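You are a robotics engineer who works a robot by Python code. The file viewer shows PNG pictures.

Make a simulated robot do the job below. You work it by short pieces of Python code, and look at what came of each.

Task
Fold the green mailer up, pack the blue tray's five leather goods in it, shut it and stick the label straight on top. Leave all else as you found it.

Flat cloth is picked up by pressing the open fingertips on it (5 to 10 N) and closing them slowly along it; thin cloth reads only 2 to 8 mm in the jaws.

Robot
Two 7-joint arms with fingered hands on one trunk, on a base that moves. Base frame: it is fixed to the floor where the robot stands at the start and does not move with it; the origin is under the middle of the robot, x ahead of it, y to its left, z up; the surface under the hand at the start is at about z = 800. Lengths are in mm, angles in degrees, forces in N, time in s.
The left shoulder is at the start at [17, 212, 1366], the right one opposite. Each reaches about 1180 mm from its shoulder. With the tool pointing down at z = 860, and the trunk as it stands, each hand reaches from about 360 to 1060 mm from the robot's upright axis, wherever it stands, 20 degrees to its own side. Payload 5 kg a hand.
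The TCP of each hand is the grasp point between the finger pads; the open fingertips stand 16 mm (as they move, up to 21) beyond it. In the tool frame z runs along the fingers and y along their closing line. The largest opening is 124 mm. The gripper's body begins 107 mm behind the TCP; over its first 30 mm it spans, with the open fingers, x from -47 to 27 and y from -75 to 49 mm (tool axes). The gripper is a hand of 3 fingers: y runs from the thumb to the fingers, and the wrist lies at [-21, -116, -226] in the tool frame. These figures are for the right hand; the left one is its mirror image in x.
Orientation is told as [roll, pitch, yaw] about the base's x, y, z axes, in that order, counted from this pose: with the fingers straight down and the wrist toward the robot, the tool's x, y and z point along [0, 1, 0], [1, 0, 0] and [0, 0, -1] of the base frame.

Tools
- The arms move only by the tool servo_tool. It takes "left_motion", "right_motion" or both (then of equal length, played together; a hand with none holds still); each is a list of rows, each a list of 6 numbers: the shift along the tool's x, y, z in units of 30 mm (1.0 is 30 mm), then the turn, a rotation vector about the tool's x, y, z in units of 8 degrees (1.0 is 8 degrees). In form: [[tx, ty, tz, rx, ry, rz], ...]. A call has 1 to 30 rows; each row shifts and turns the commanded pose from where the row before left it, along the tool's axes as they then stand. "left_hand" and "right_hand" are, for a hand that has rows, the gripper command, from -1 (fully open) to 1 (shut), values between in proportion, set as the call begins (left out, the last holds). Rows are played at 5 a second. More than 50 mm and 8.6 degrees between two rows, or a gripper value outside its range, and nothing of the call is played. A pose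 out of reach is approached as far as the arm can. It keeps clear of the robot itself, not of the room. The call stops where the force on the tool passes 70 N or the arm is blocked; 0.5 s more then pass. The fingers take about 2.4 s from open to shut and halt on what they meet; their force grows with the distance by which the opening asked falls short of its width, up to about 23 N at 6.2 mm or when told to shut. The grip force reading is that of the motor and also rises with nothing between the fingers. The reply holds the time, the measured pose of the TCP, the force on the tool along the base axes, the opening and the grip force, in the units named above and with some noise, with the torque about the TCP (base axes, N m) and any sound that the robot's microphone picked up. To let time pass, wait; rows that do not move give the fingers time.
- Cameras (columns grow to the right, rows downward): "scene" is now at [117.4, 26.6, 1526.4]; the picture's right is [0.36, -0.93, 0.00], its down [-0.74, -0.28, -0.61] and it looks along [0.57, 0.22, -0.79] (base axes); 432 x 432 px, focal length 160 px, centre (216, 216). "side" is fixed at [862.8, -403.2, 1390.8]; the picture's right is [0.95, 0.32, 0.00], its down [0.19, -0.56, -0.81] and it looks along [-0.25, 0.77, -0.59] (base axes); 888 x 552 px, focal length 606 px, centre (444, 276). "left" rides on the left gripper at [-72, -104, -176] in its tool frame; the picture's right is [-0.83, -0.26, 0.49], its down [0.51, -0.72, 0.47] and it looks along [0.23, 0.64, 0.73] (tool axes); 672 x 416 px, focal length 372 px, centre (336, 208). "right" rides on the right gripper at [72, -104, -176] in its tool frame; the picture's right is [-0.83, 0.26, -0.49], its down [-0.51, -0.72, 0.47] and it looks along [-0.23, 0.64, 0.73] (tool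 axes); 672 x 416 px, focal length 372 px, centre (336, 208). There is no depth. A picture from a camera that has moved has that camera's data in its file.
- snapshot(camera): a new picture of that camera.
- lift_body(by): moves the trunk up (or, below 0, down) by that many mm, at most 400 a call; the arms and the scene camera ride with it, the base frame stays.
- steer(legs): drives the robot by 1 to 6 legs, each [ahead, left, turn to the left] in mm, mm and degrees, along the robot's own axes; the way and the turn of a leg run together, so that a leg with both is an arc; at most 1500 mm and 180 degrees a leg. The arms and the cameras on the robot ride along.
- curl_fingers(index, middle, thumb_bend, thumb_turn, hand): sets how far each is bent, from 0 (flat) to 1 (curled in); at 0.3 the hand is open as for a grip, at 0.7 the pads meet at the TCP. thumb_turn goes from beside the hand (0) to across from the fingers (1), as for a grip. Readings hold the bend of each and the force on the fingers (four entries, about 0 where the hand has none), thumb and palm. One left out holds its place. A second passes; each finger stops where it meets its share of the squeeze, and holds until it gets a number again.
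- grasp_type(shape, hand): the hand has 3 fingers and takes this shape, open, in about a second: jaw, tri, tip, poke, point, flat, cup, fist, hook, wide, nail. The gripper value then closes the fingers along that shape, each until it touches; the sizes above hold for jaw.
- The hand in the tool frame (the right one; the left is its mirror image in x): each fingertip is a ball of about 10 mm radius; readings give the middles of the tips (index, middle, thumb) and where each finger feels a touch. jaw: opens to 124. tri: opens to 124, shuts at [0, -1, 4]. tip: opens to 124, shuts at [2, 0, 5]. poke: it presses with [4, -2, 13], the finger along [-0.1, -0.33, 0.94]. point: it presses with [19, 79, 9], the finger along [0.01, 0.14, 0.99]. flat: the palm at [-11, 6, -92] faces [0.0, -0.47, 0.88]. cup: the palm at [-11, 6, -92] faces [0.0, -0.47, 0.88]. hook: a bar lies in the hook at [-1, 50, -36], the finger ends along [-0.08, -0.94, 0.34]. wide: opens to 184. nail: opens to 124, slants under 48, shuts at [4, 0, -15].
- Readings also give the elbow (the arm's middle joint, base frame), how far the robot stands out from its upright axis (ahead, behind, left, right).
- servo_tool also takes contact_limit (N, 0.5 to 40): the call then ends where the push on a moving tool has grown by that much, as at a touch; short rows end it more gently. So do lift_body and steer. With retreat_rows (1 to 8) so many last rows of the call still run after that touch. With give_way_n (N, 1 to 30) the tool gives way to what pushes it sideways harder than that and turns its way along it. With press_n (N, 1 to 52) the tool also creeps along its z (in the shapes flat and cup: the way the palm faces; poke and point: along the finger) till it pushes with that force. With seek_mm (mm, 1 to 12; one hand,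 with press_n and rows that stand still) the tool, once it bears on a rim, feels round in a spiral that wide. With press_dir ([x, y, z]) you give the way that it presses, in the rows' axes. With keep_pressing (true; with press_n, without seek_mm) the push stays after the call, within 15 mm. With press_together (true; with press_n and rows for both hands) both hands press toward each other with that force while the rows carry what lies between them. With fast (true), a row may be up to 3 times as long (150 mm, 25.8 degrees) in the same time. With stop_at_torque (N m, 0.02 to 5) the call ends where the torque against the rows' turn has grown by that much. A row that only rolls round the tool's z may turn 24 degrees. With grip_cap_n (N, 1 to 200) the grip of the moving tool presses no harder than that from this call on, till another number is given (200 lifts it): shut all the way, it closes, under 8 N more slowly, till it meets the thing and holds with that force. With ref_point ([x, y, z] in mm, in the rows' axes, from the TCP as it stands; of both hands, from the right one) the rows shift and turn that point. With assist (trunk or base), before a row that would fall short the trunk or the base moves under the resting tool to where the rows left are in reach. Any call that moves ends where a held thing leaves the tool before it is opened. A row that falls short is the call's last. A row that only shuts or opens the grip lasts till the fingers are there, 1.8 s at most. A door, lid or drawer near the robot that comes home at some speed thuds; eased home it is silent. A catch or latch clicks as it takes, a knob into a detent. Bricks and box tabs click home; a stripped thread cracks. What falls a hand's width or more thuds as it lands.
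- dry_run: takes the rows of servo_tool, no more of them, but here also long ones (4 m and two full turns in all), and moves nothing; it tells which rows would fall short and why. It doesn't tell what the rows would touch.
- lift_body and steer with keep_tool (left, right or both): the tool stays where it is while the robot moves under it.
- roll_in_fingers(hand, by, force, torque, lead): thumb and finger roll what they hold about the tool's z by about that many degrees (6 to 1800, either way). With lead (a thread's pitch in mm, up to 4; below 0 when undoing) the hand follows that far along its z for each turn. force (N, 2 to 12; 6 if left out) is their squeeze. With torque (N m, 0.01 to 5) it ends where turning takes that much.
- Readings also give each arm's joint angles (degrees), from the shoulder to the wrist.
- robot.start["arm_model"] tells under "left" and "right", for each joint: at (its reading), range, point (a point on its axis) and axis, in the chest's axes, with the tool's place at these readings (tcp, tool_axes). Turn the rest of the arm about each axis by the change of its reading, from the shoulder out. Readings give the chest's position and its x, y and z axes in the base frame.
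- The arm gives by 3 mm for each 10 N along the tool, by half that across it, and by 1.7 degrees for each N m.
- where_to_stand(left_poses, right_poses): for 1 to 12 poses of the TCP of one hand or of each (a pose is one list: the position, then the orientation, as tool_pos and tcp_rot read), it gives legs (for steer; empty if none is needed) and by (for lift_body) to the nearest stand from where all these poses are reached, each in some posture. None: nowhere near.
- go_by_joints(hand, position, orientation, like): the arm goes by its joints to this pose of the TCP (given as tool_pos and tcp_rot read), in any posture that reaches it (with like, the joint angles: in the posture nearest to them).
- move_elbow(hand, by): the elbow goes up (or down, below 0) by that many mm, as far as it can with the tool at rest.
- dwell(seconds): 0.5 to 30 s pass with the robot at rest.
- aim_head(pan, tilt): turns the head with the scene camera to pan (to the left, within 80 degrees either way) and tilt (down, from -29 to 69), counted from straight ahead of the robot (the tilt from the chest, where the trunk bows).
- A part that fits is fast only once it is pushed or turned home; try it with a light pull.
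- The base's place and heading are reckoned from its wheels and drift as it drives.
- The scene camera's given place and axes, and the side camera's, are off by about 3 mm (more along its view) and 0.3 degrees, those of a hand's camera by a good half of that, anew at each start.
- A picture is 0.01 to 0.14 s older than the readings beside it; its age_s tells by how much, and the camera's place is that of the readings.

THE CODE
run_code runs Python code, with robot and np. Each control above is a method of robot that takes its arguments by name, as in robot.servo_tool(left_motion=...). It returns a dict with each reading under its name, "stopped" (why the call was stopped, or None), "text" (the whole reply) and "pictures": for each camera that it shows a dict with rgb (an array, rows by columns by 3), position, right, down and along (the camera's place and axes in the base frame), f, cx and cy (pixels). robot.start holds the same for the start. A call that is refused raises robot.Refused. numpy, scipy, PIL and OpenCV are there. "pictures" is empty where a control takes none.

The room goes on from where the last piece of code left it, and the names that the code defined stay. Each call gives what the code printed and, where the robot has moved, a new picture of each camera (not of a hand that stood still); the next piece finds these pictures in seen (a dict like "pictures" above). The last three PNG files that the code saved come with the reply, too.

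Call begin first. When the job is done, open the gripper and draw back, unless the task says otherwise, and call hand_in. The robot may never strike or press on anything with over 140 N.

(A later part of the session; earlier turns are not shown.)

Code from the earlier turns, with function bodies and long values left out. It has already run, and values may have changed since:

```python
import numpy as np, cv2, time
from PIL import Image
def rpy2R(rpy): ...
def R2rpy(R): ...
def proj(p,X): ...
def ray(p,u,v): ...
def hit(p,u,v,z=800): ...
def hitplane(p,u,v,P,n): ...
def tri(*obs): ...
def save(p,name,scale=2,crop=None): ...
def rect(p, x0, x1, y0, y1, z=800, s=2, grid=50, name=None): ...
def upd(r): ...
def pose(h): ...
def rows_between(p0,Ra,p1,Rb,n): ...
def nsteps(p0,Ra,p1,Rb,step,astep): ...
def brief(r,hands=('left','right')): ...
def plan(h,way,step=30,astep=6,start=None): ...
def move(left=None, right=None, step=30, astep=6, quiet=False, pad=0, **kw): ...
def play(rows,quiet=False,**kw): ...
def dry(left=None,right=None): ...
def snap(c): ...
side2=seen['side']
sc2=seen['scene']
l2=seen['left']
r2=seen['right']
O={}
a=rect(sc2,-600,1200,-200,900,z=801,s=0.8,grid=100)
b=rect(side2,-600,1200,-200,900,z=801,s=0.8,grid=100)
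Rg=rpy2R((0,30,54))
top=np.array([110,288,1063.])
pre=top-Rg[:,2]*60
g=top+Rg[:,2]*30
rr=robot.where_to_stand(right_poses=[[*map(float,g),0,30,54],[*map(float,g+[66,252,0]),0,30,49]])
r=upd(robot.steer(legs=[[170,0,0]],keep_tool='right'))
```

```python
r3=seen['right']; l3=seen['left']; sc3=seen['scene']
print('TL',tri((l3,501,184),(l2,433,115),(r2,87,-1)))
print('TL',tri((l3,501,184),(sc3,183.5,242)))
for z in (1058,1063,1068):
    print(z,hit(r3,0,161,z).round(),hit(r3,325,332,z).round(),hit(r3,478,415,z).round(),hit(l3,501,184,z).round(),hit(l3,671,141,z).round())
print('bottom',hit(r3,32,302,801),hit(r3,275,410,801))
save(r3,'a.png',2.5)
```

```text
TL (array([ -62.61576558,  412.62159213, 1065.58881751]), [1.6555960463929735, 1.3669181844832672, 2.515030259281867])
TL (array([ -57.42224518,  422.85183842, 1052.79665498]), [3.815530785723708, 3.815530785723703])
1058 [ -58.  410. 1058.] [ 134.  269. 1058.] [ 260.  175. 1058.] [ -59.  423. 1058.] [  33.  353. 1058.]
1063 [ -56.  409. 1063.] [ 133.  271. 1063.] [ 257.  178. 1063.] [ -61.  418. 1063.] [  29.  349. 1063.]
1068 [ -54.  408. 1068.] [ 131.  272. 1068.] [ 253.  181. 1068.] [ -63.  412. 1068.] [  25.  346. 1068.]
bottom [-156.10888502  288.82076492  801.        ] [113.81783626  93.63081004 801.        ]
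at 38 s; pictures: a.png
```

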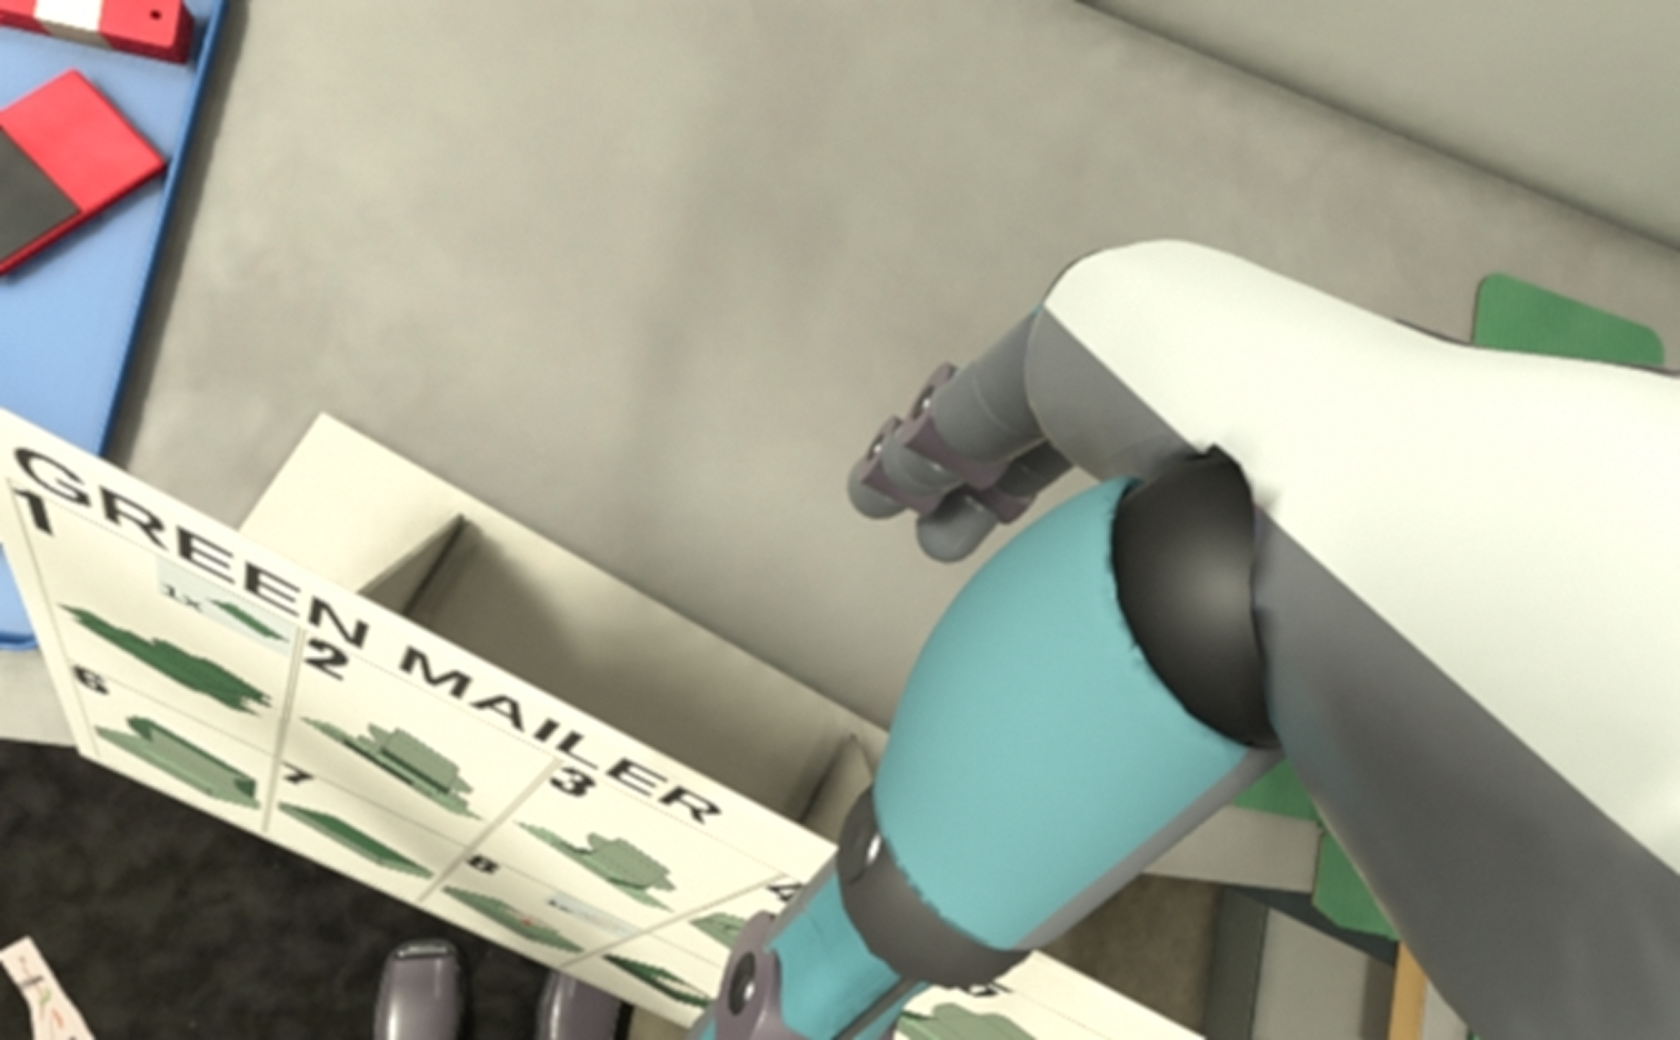

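```python
Rg=rpy2R((0,30,53.8)); top=np.array([108.5,287,1066.]); g=top+Rg[:,2]*32+Rg[:,1]*2
r=move(right=(top-Rg[:,2]*40,Rg),right_hand=-0.3)
r=move(right=(g,Rg),step=10,contact_limit=4)
r=play({'right':[[0]*6]*8},right_hand=1)
print(r['text'])
```

```text
t=39.2 stopped=None
  right: pos=[119.7, 303.4, 1102.8] rot=[0.0, 30.2, 53.9] F=[0.3, -0.3, -0.6] gap=82.2 ff=[0.0, 0.1, 0.0, 0.1, 0.0, 0.0] J=[79.8, 36.5, -66.2, 111.8, 71.5, -106.5, 91.8] elb=[486.6, 43.0, 1237.5]
t=42.7 stopped=None
  right: pos=[101.0, 274.7, 1036.9] rot=[0.2, 29.8, 54.0] F=[0.5, -0.3, 0.0] gap=81.4 ff=[0.1, 0.0, 0.0, 0.0, 0.0, 0.0] J=[77.8, 37.9, -73.0, 115.6, 67.9, -100.6, 96.2] elb=[488.1, 30.9, 1225.5]
t=47.0 stopped=None
  right: pos=[101.2, 274.6, 1036.6] rot=[-0.1, 29.6, 53.8] F=[1.0, -0.7, -0.5] gap=0.0 ff=[16.5, 5.5, 0.0, 0.0, 21.3, 0.1] J=[77.8, 37.8, -73.1, 115.6, 67.8, -100.8, 96.3] elb=[489.8, 31.7, 1223.0]
time_s: 47.0
left_tool_pos: [-209.5, 336.8, 1155.1]
left_tcp_rot: [-0.1, -16.7, 77.3]
left_ft_force: [-0.2, 0.4, -0.7]
left_mean force: [-0.01, 0.06, -0.04]
left_moment: [0.01, 0.02, 0.02]
left_finger_gap: 123.4
left_finger_force: 0.0
left_shape: jaw
left_bend: [0.3, 0.3, 0.3, 0.97]
left_finger forces: [0.1, 0.0, 0.0, 0.0, 0.0, 0.0]
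left_fingertips: [[-9.4, 70.8, 4.2], [15.3, 71.0, 5.6], [0.2, -72.1, 1.6]]
left_joint angles: [28.8, 58.5, -13.0, 143.7, 33.9, -85.4, 49.2]
left_elbow: [-630.4, 17.3, 1135.7]
right_tool_pos: [101.2, 274.6, 1036.6]
right_tcp_rot: [-0.1, 29.6, 53.8]
right_ft_force: [1.0, -0.7, -0.5]
right_mean force: [0.35, 0.1, 0.03]
right_moment: [-0.04, -0.13, -0.08]
right_finger_gap: 0.0
right_finger_force: 23.3
right_shape: jaw
right_bend: [0.7, 0.71, 0.69, 1.0]
right_finger forces: [16.5, 5.5, 0.0, 0.0, 21.3, 0.1]
right_fingertips: [[11.5, 4.9, 4.2], [-14.5, 6.3, 5.0], [1.1, -12.5, 2.9]]
right_touch: [[10.7, -2.1, 5.0], [-15.5, -1.0, 3.3], [1.2, -5.1, 3.1]]
right_joint angles: [77.8, 37.8, -73.1, 115.6, 67.8, -100.8, 96.3]
right_elbow: [489.8, 31.7, 1223.0]
right joints allow a turn about the tool's z of: [120.0, -250.0]
trunk travel left (down, up): [-549.0, 14.0]
robot x, y, heading: [-62.7, -244.3, 77.2]
stands out: [639.0, 260.0, 710.0, 563.0]
chest position: [-59.7, -248.1, 1369.9]
chest axes: [[0.2135, 0.9608, -0.1771], [-0.9762, 0.2169, 0.0001], [0.0385, 0.1728, 0.9842]]
head pan, tilt: [-0.1, 35.1]
at 47 s; pictures: scene, right, side
```

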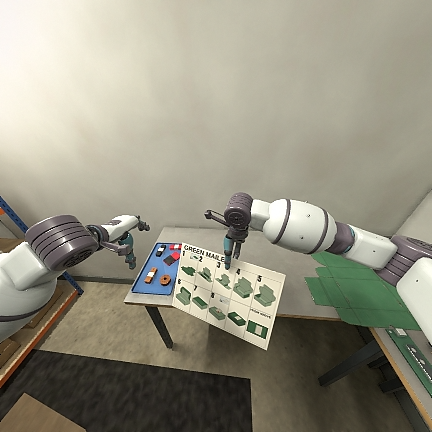

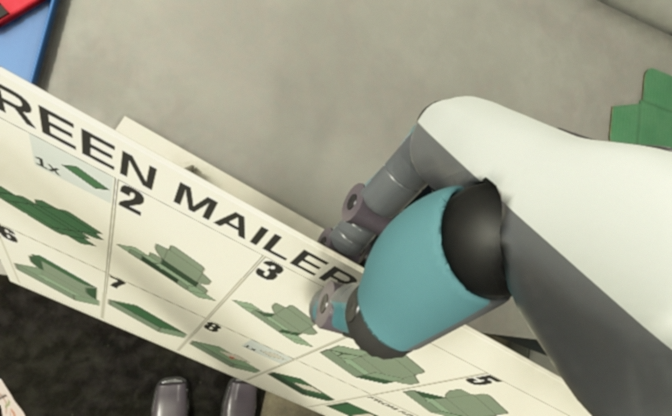

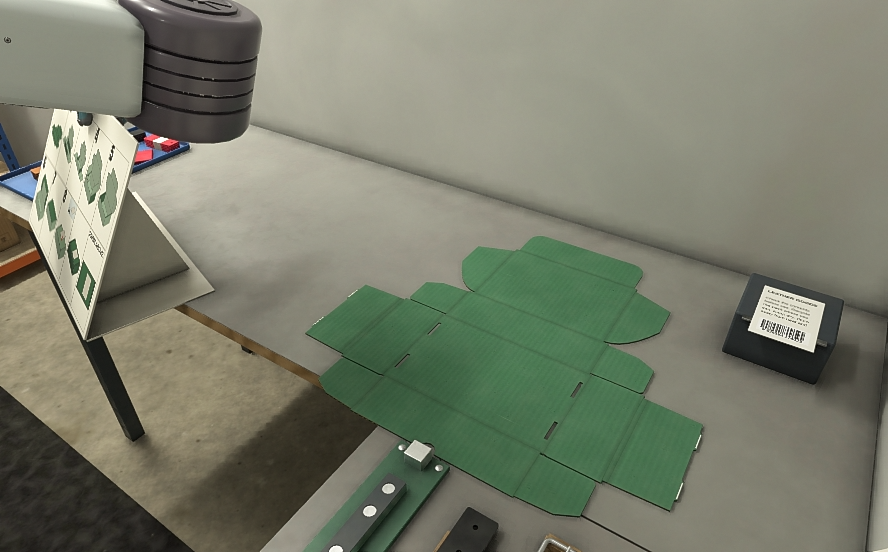

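```python
p0,Ra=pose('right')
r=move(right=(p0+[30,25,1],(0,30,53)),step=10,contact_limit=10)
r=move(right=(p0+[60,125,1],(0,30,51)),step=10,contact_limit=10)
```

```text
t=49.6 stopped=None
  right: pos=[130.5, 300.3, 1037.7] rot=[0.0, 30.3, 52.7] F=[1.0, -0.7, -0.7] gap=0.0 ff=[16.0, 6.7, 0.0, 0.0, 21.6, 0.0] J=[78.7, 39.2, -72.9, 111.5, 68.8, -99.2, 92.3] elb=[498.5, 25.6, 1232.6]
t=54.2 stopped=None
  right: pos=[160.9, 399.1, 1038.0] rot=[0.3, 29.9, 51.5] F=[1.2, 0.6, -1.2] gap=0.0 ff=[15.6, 5.9, 0.0, 0.1, 20.5, 0.0] J=[81.3, 34.3, -72.7, 95.1, 68.1, -96.5, 82.8] elb=[472.4, 56.1, 1242.6]
at 54 s; pictures: scene, right, side
```

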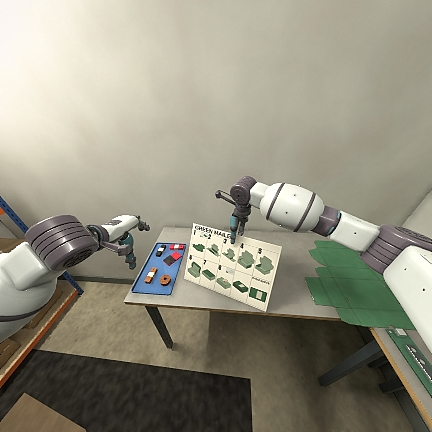

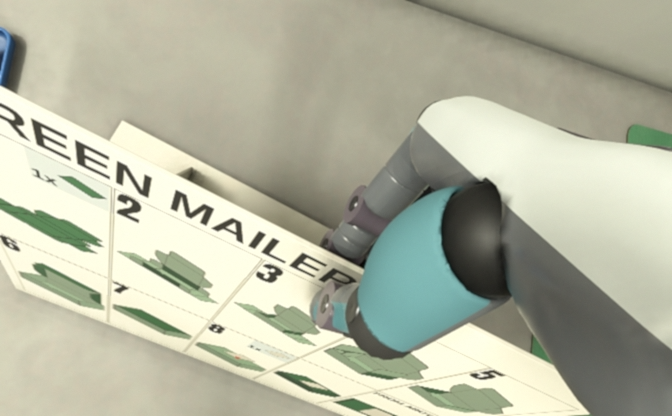

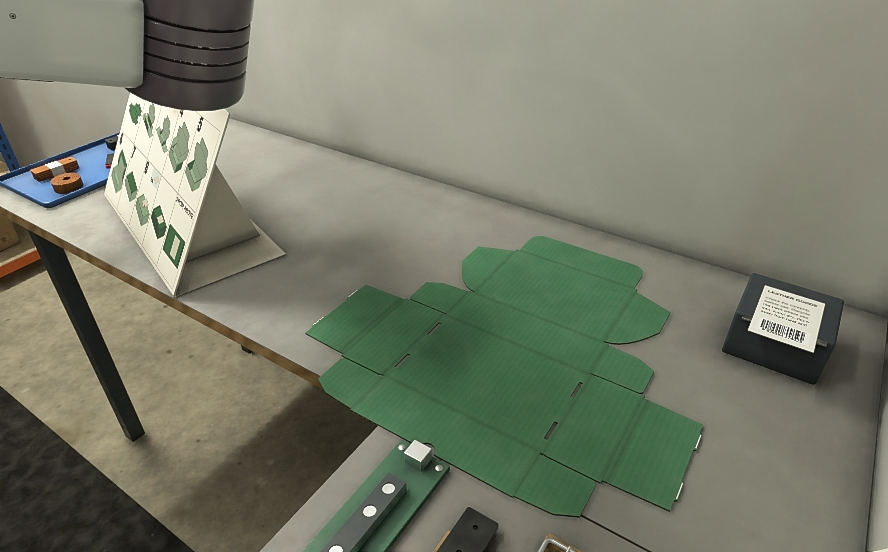

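```python
s=seen['side']
cur={'BL':hit(s,104,197,801),'BR':hit(s,175,297,801),'FR':hit(s,286,253,801)}
for k in cur: print(k,(O[k]-cur[k]).round())
r=move(right=(p0+[82,240,1],(0,30,49)),step=10,contact_limit=10)
s=snap('side'); save(s,'a.png',4,crop=(0,0,350,360))
```

```text
BL [  7. 157.   0.]
BR [-13. 117.   0.]
FR [  6. 100.   0.]
t=59.4 stopped=None
  right: pos=[182.7, 513.2, 1038.5] rot=[-0.2, 30.0, 48.9] F=[0.0, 0.2, -0.2] gap=0.0 ff=[15.6, 6.4, 0.0, 0.0, 20.9, 0.0] J=[85.2, 24.4, -73.0, 71.4, 66.8, -93.5, 72.1] elb=[409.5, 115.8, 1259.8]
at 59 s; pictures: scene, right, side, a.png
```

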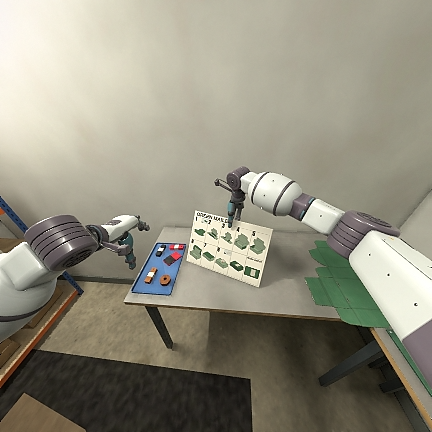

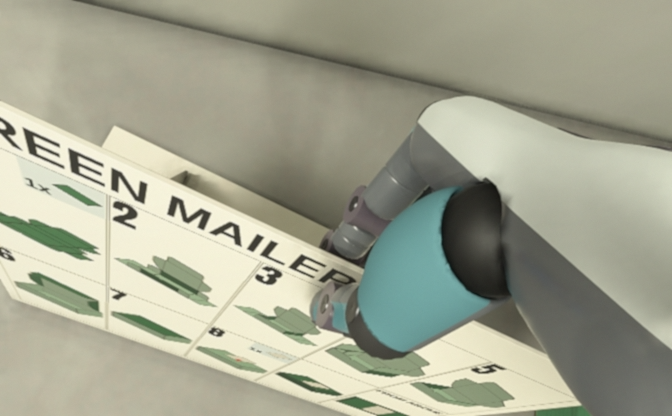

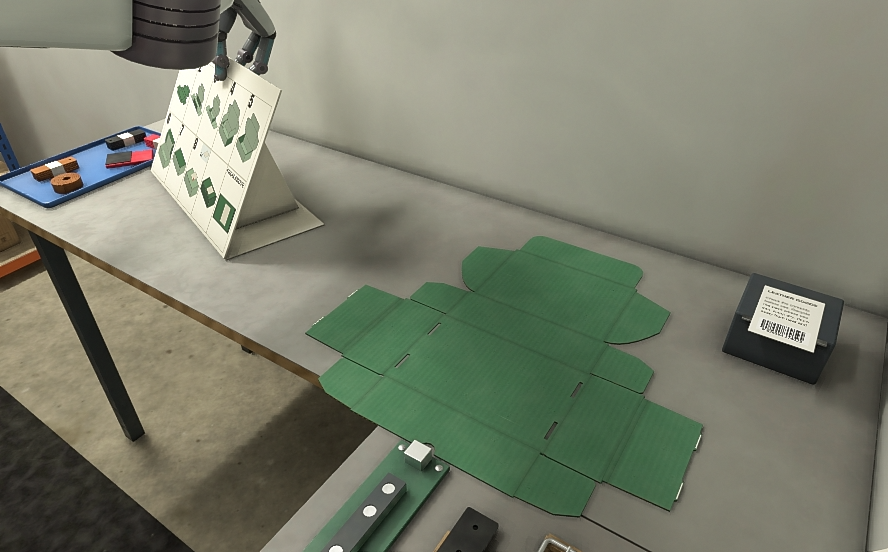

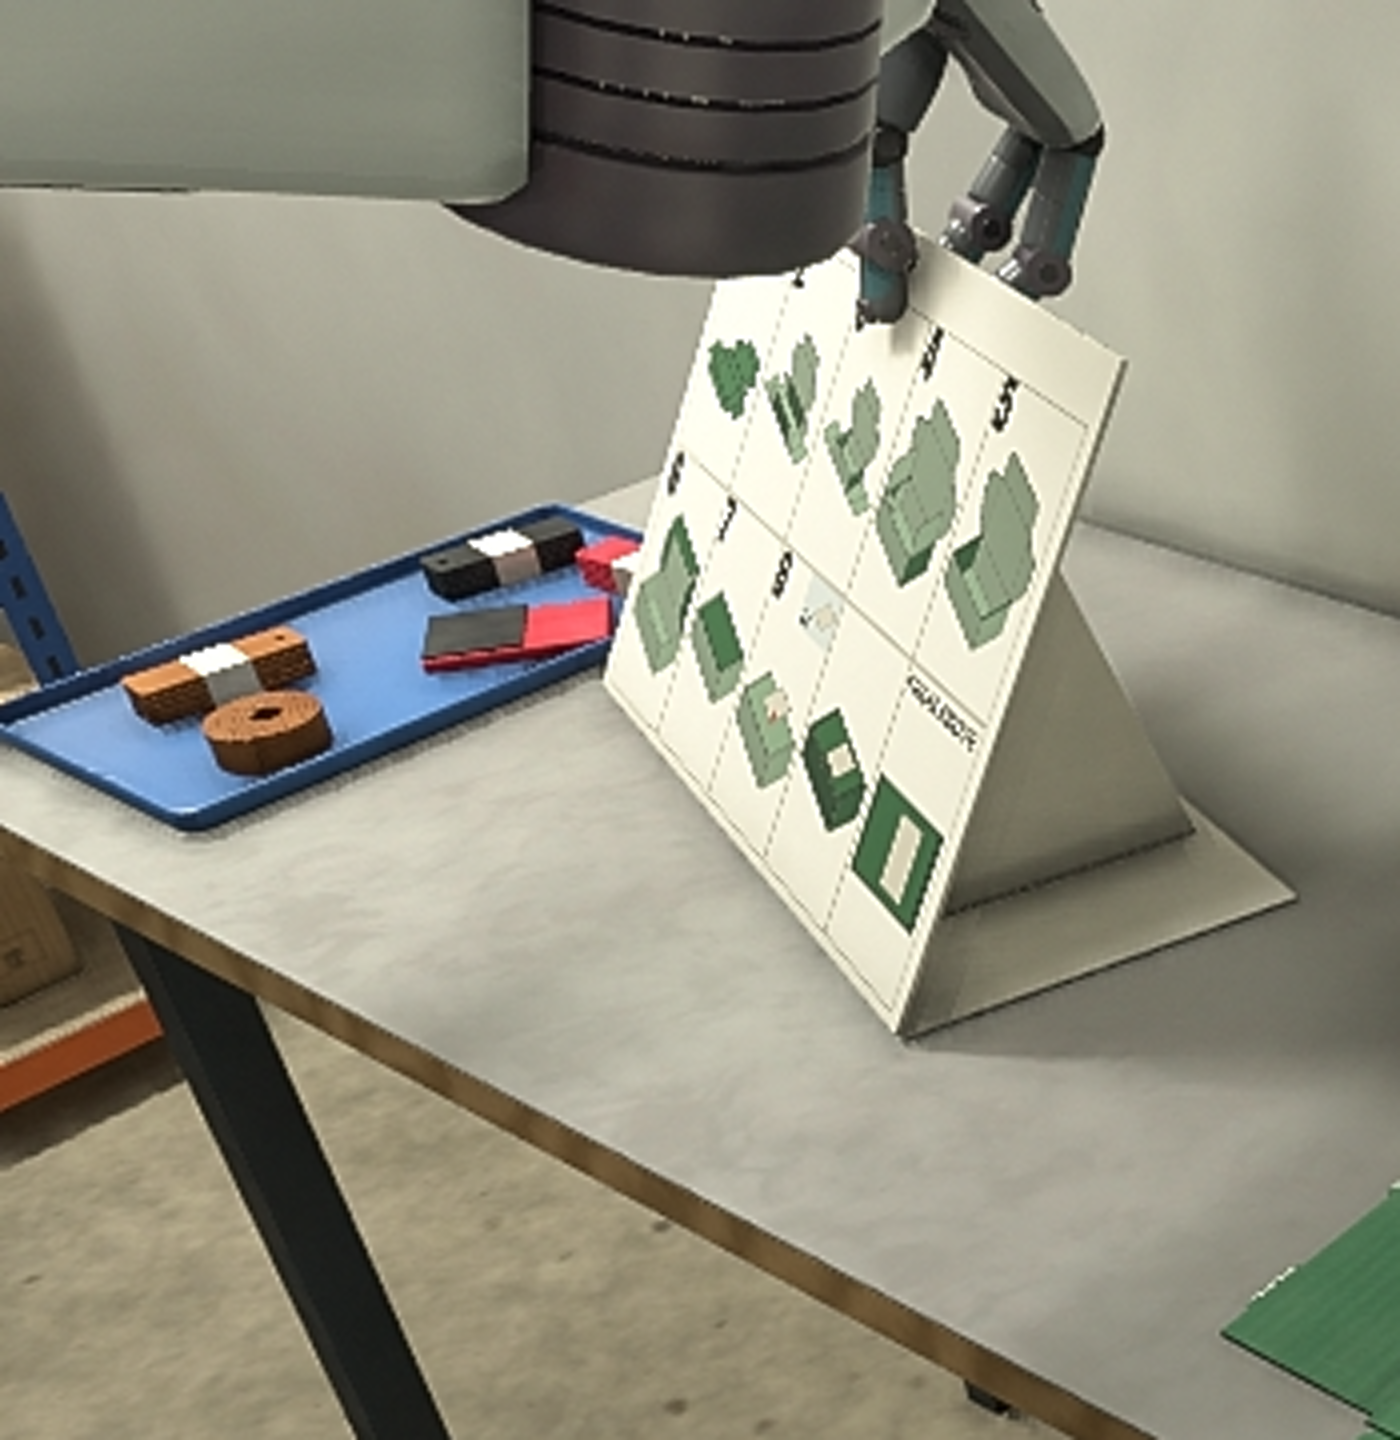

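```python
cur={'BL':hit(s,602/4,680/4,801),'BR':hit(s,901/4,1042/4,801),'FR':hit(s,1298/4,897/4,801)}
for k in cur: print(k,(O[k]-cur[k]).round())
d=cur['BR']-cur['BL']; print(np.degrees(np.arctan2(d[1],d[0])))
r=move(right=(p0+[74,255,0],(0,30,44)),step=5,astep=1.5,contact_limit=10)
r=play({'right':[[0]*6]*6},right_hand=-0.3)
p,R=pose('right')
r=move(right=(p-R[:,2]*80,R),step=15)
s=snap('side'); save(s,'a.png',4,crop=(0,0,350,360))
```

```text
BL [ 1. 26.  0.]
BR [-28.   5.   0.]
FR [-13.  -8.   0.]
-34.37635426657133
t=60.7 stopped=None
  right: pos=[176.1, 529.7, 1036.5] rot=[0.0, 30.2, 44.2] F=[0.5, -1.8, 2.7] gap=0.0 ff=[13.3, 7.9, 0.0, 0.0, 23.8, 0.1] J=[85.4, 22.1, -72.5, 67.7, 66.2, -93.7, 75.4] elb=[391.3, 127.6, 1259.5]
t=64.5 stopped=None
  right: pos=[175.5, 529.7, 1036.3] rot=[0.2, 30.3, 43.9] F=[-0.2, 0.2, -0.4] gap=80.6 ff=[0.1, 0.0, 0.0, 0.0, 0.2, 0.0] J=[85.3, 22.2, -72.5, 67.7, 66.1, -93.6, 75.7] elb=[392.6, 127.1, 1257.6]
t=66.2 stopped=None
  right: pos=[206.4, 557.0, 1103.8] rot=[0.2, 30.3, 43.9] F=[0.1, -0.7, 0.4] gap=80.6 ff=[0.1, 0.0, 0.1, 0.0, 0.1, 0.0] J=[90.6, 20.6, -71.3, 60.6, 68.1, -96.4, 70.1] elb=[383.0, 142.1, 1300.8]
at 66 s; pictures: scene, right, side, a.png
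```

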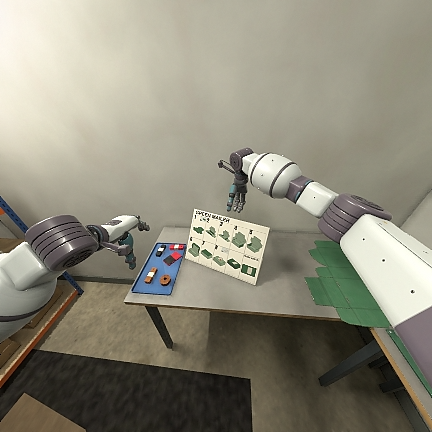

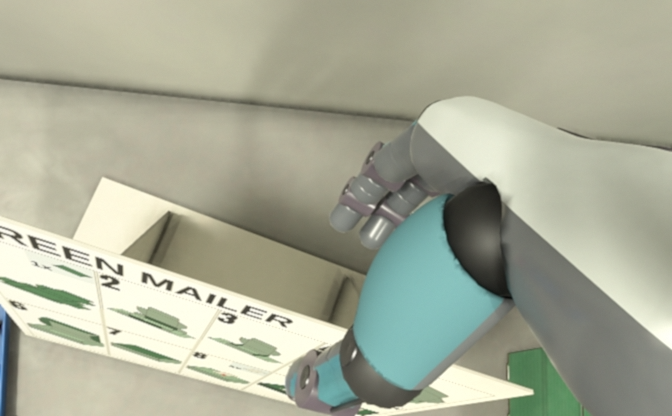

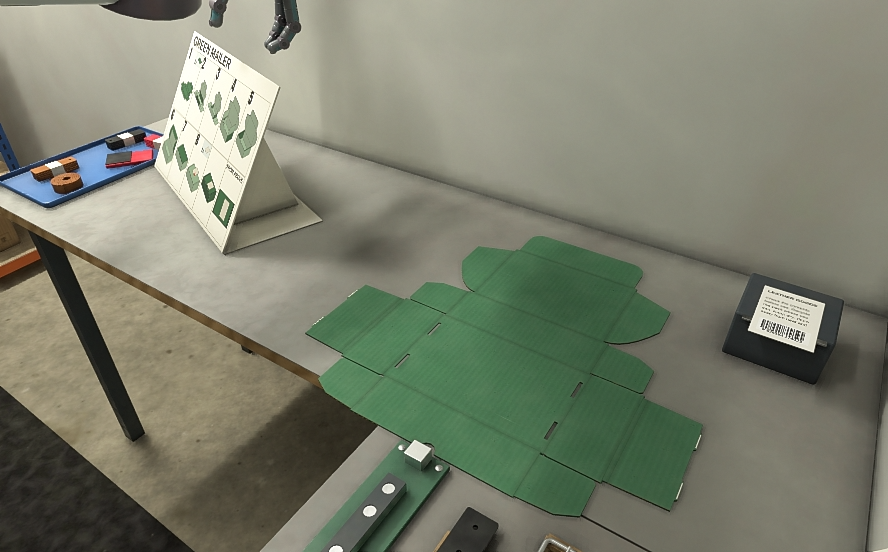

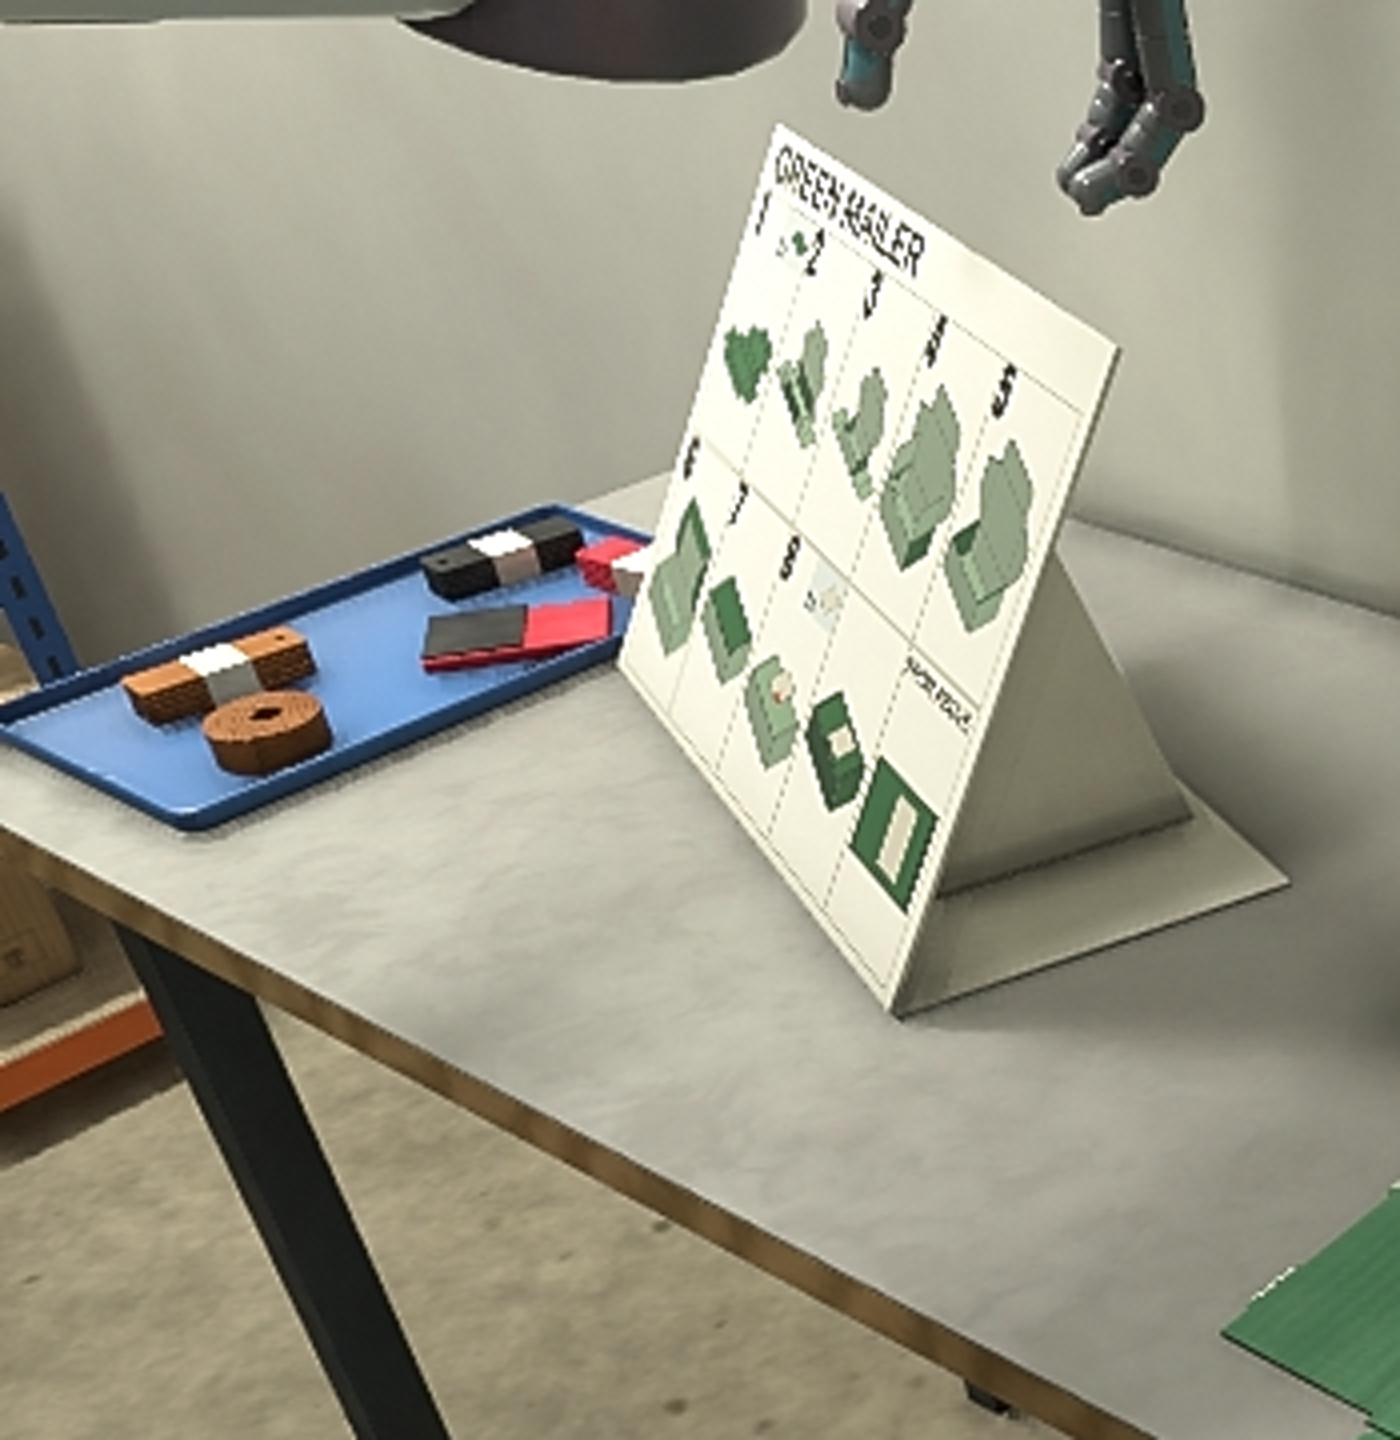

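```python
r=move(right=((215,540,1150),(0,20,50)))
r=move(right=((330,330,1130),(0,0,70)))
Rl=rpy2R((0,-28,60))
camoff={'left':np.array([-72,-104,-176.]),'right':np.array([72,-104,-176.])}
d=Rl@np.array([-0.135,0.526,0.946]); d/=np.linalg.norm(d)
tcp=np.array([131,486,933.])-d*430-Rl@camoff['left']; print(tcp)
dry(left=[((-120,350,1120),(0,-22,68)),(tcp,Rl)])
```

```text
t=67.2 stopped=None
  right: pos=[213.4, 538.8, 1151.2] rot=[0.3, 19.4, 49.9] F=[-1.0, 0.0, -0.6] gap=80.6 ff=[0.0, 0.1, 0.0, 0.0, 0.1, 0.0] J=[93.4, 25.8, -73.3, 74.1, 63.1, -95.9, 71.5] elb=[418.1, 120.9, 1322.8]
t=69.6 stopped=None
  right: pos=[330.0, 332.4, 1132.1] rot=[-0.3, 0.3, 70.2] F=[-0.2, -0.9, 0.2] gap=80.7 ff=[0.1, 0.1, 0.0, 0.1, 0.0, 0.1] J=[85.0, 61.3, -72.5, 121.0, 52.2, -81.8, 65.9] elb=[598.8, -115.5, 1309.1]
[ -69.29573286  389.51449398 1058.35080062]
every row is in reach
left fingertips at the last pose, as now bent (base frame): [[-28.0, 440.0, 1088.0], [-49.0, 452.0, 1087.0], [-99.0, 334.0, 1023.0]]
at 70 s; pictures: scene, right, side
```

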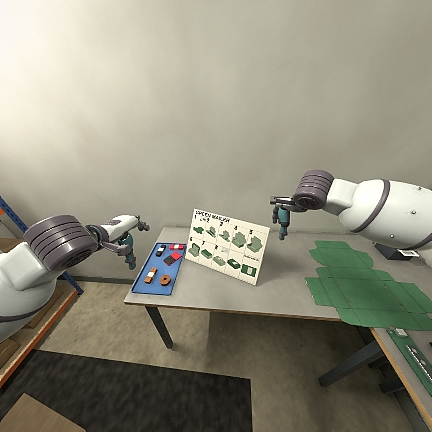

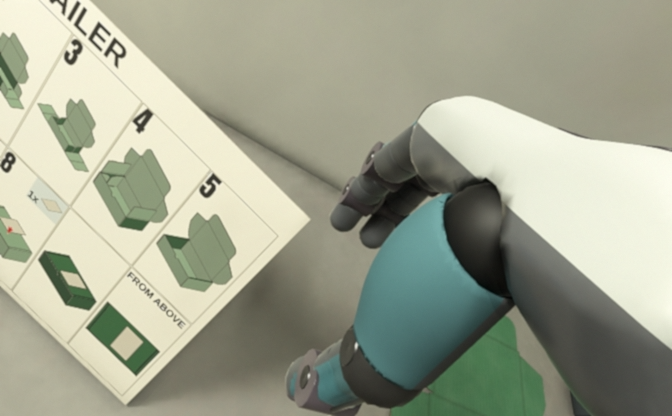

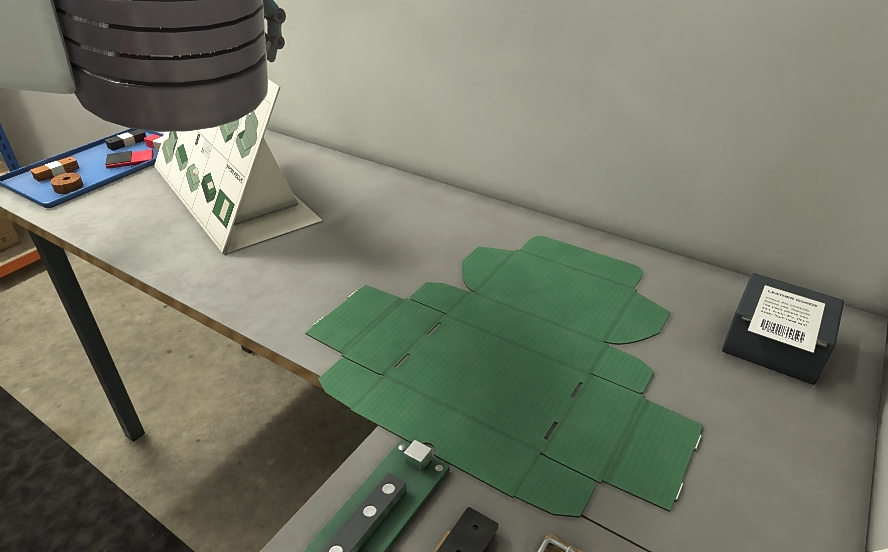

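```python
rc=seen['right']
r=move(left=((-120,350,1120),(0,-22,68)))
r=move(left=(tcp,Rl))
lc=snap('left')
def rectplane(p,P0,a,b,ar,br,s=3):
    A,B=np.meshgrid(np.arange(ar[0],ar[1],1/s),np.arange(br[1],br[0],-1/s))
    P=np.asarray(P0)+A[...,None]*np.asarray(a)+B[...,None]*np.asarray(b)
    uv=proj(p,P).astype(np.float32)-0.5
    return cv2.remap(np.asarray(p['rgb']),uv[...,0],uv[...,1],cv2.INTER_CUBIC)
ya=np.radians(50); n=np.array([np.cos(ya),np.sin(ya),0]); t=np.array([np.sin(ya),-np.cos(ya),0]); up=n*0.5+[0,0,0.866]
Image.fromarray(rectplane(lc,(131,486,933),t,up,(-230,230),(-170,170),3.5)).save('a.png')
Image.fromarray(rectplane(rc,(131,486,933),t,up,(-230,230),(-170,170),3.5)).save('b.png')
```

```text
t=71.0 stopped=None
  left: pos=[-118.8, 347.2, 1120.2] rot=[-0.3, -21.9, 68.2] F=[-0.2, -0.2, 0.0] gap=123.8 ff=[0.0, 0.1, 0.0, 0.1, 0.0, 0.0] J=[31.6, 49.2, -23.9, 141.4, 23.3, -78.5, 43.9] elb=[-577.1, 37.0, 1076.8]
t=72.2 stopped=None
  left: pos=[-71.1, 389.0, 1055.6] rot=[0.5, -27.9, 59.5] F=[0.3, 0.0, 0.0] gap=123.8 ff=[0.1, 0.0, 0.0, 0.0, 0.0, 0.0] J=[27.8, 45.5, -28.7, 132.0, 16.6, -59.3, 37.3] elb=[-557.1, 19.1, 1044.4]
at 72 s; pictures: scene, left, side, a.png, b.png
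```

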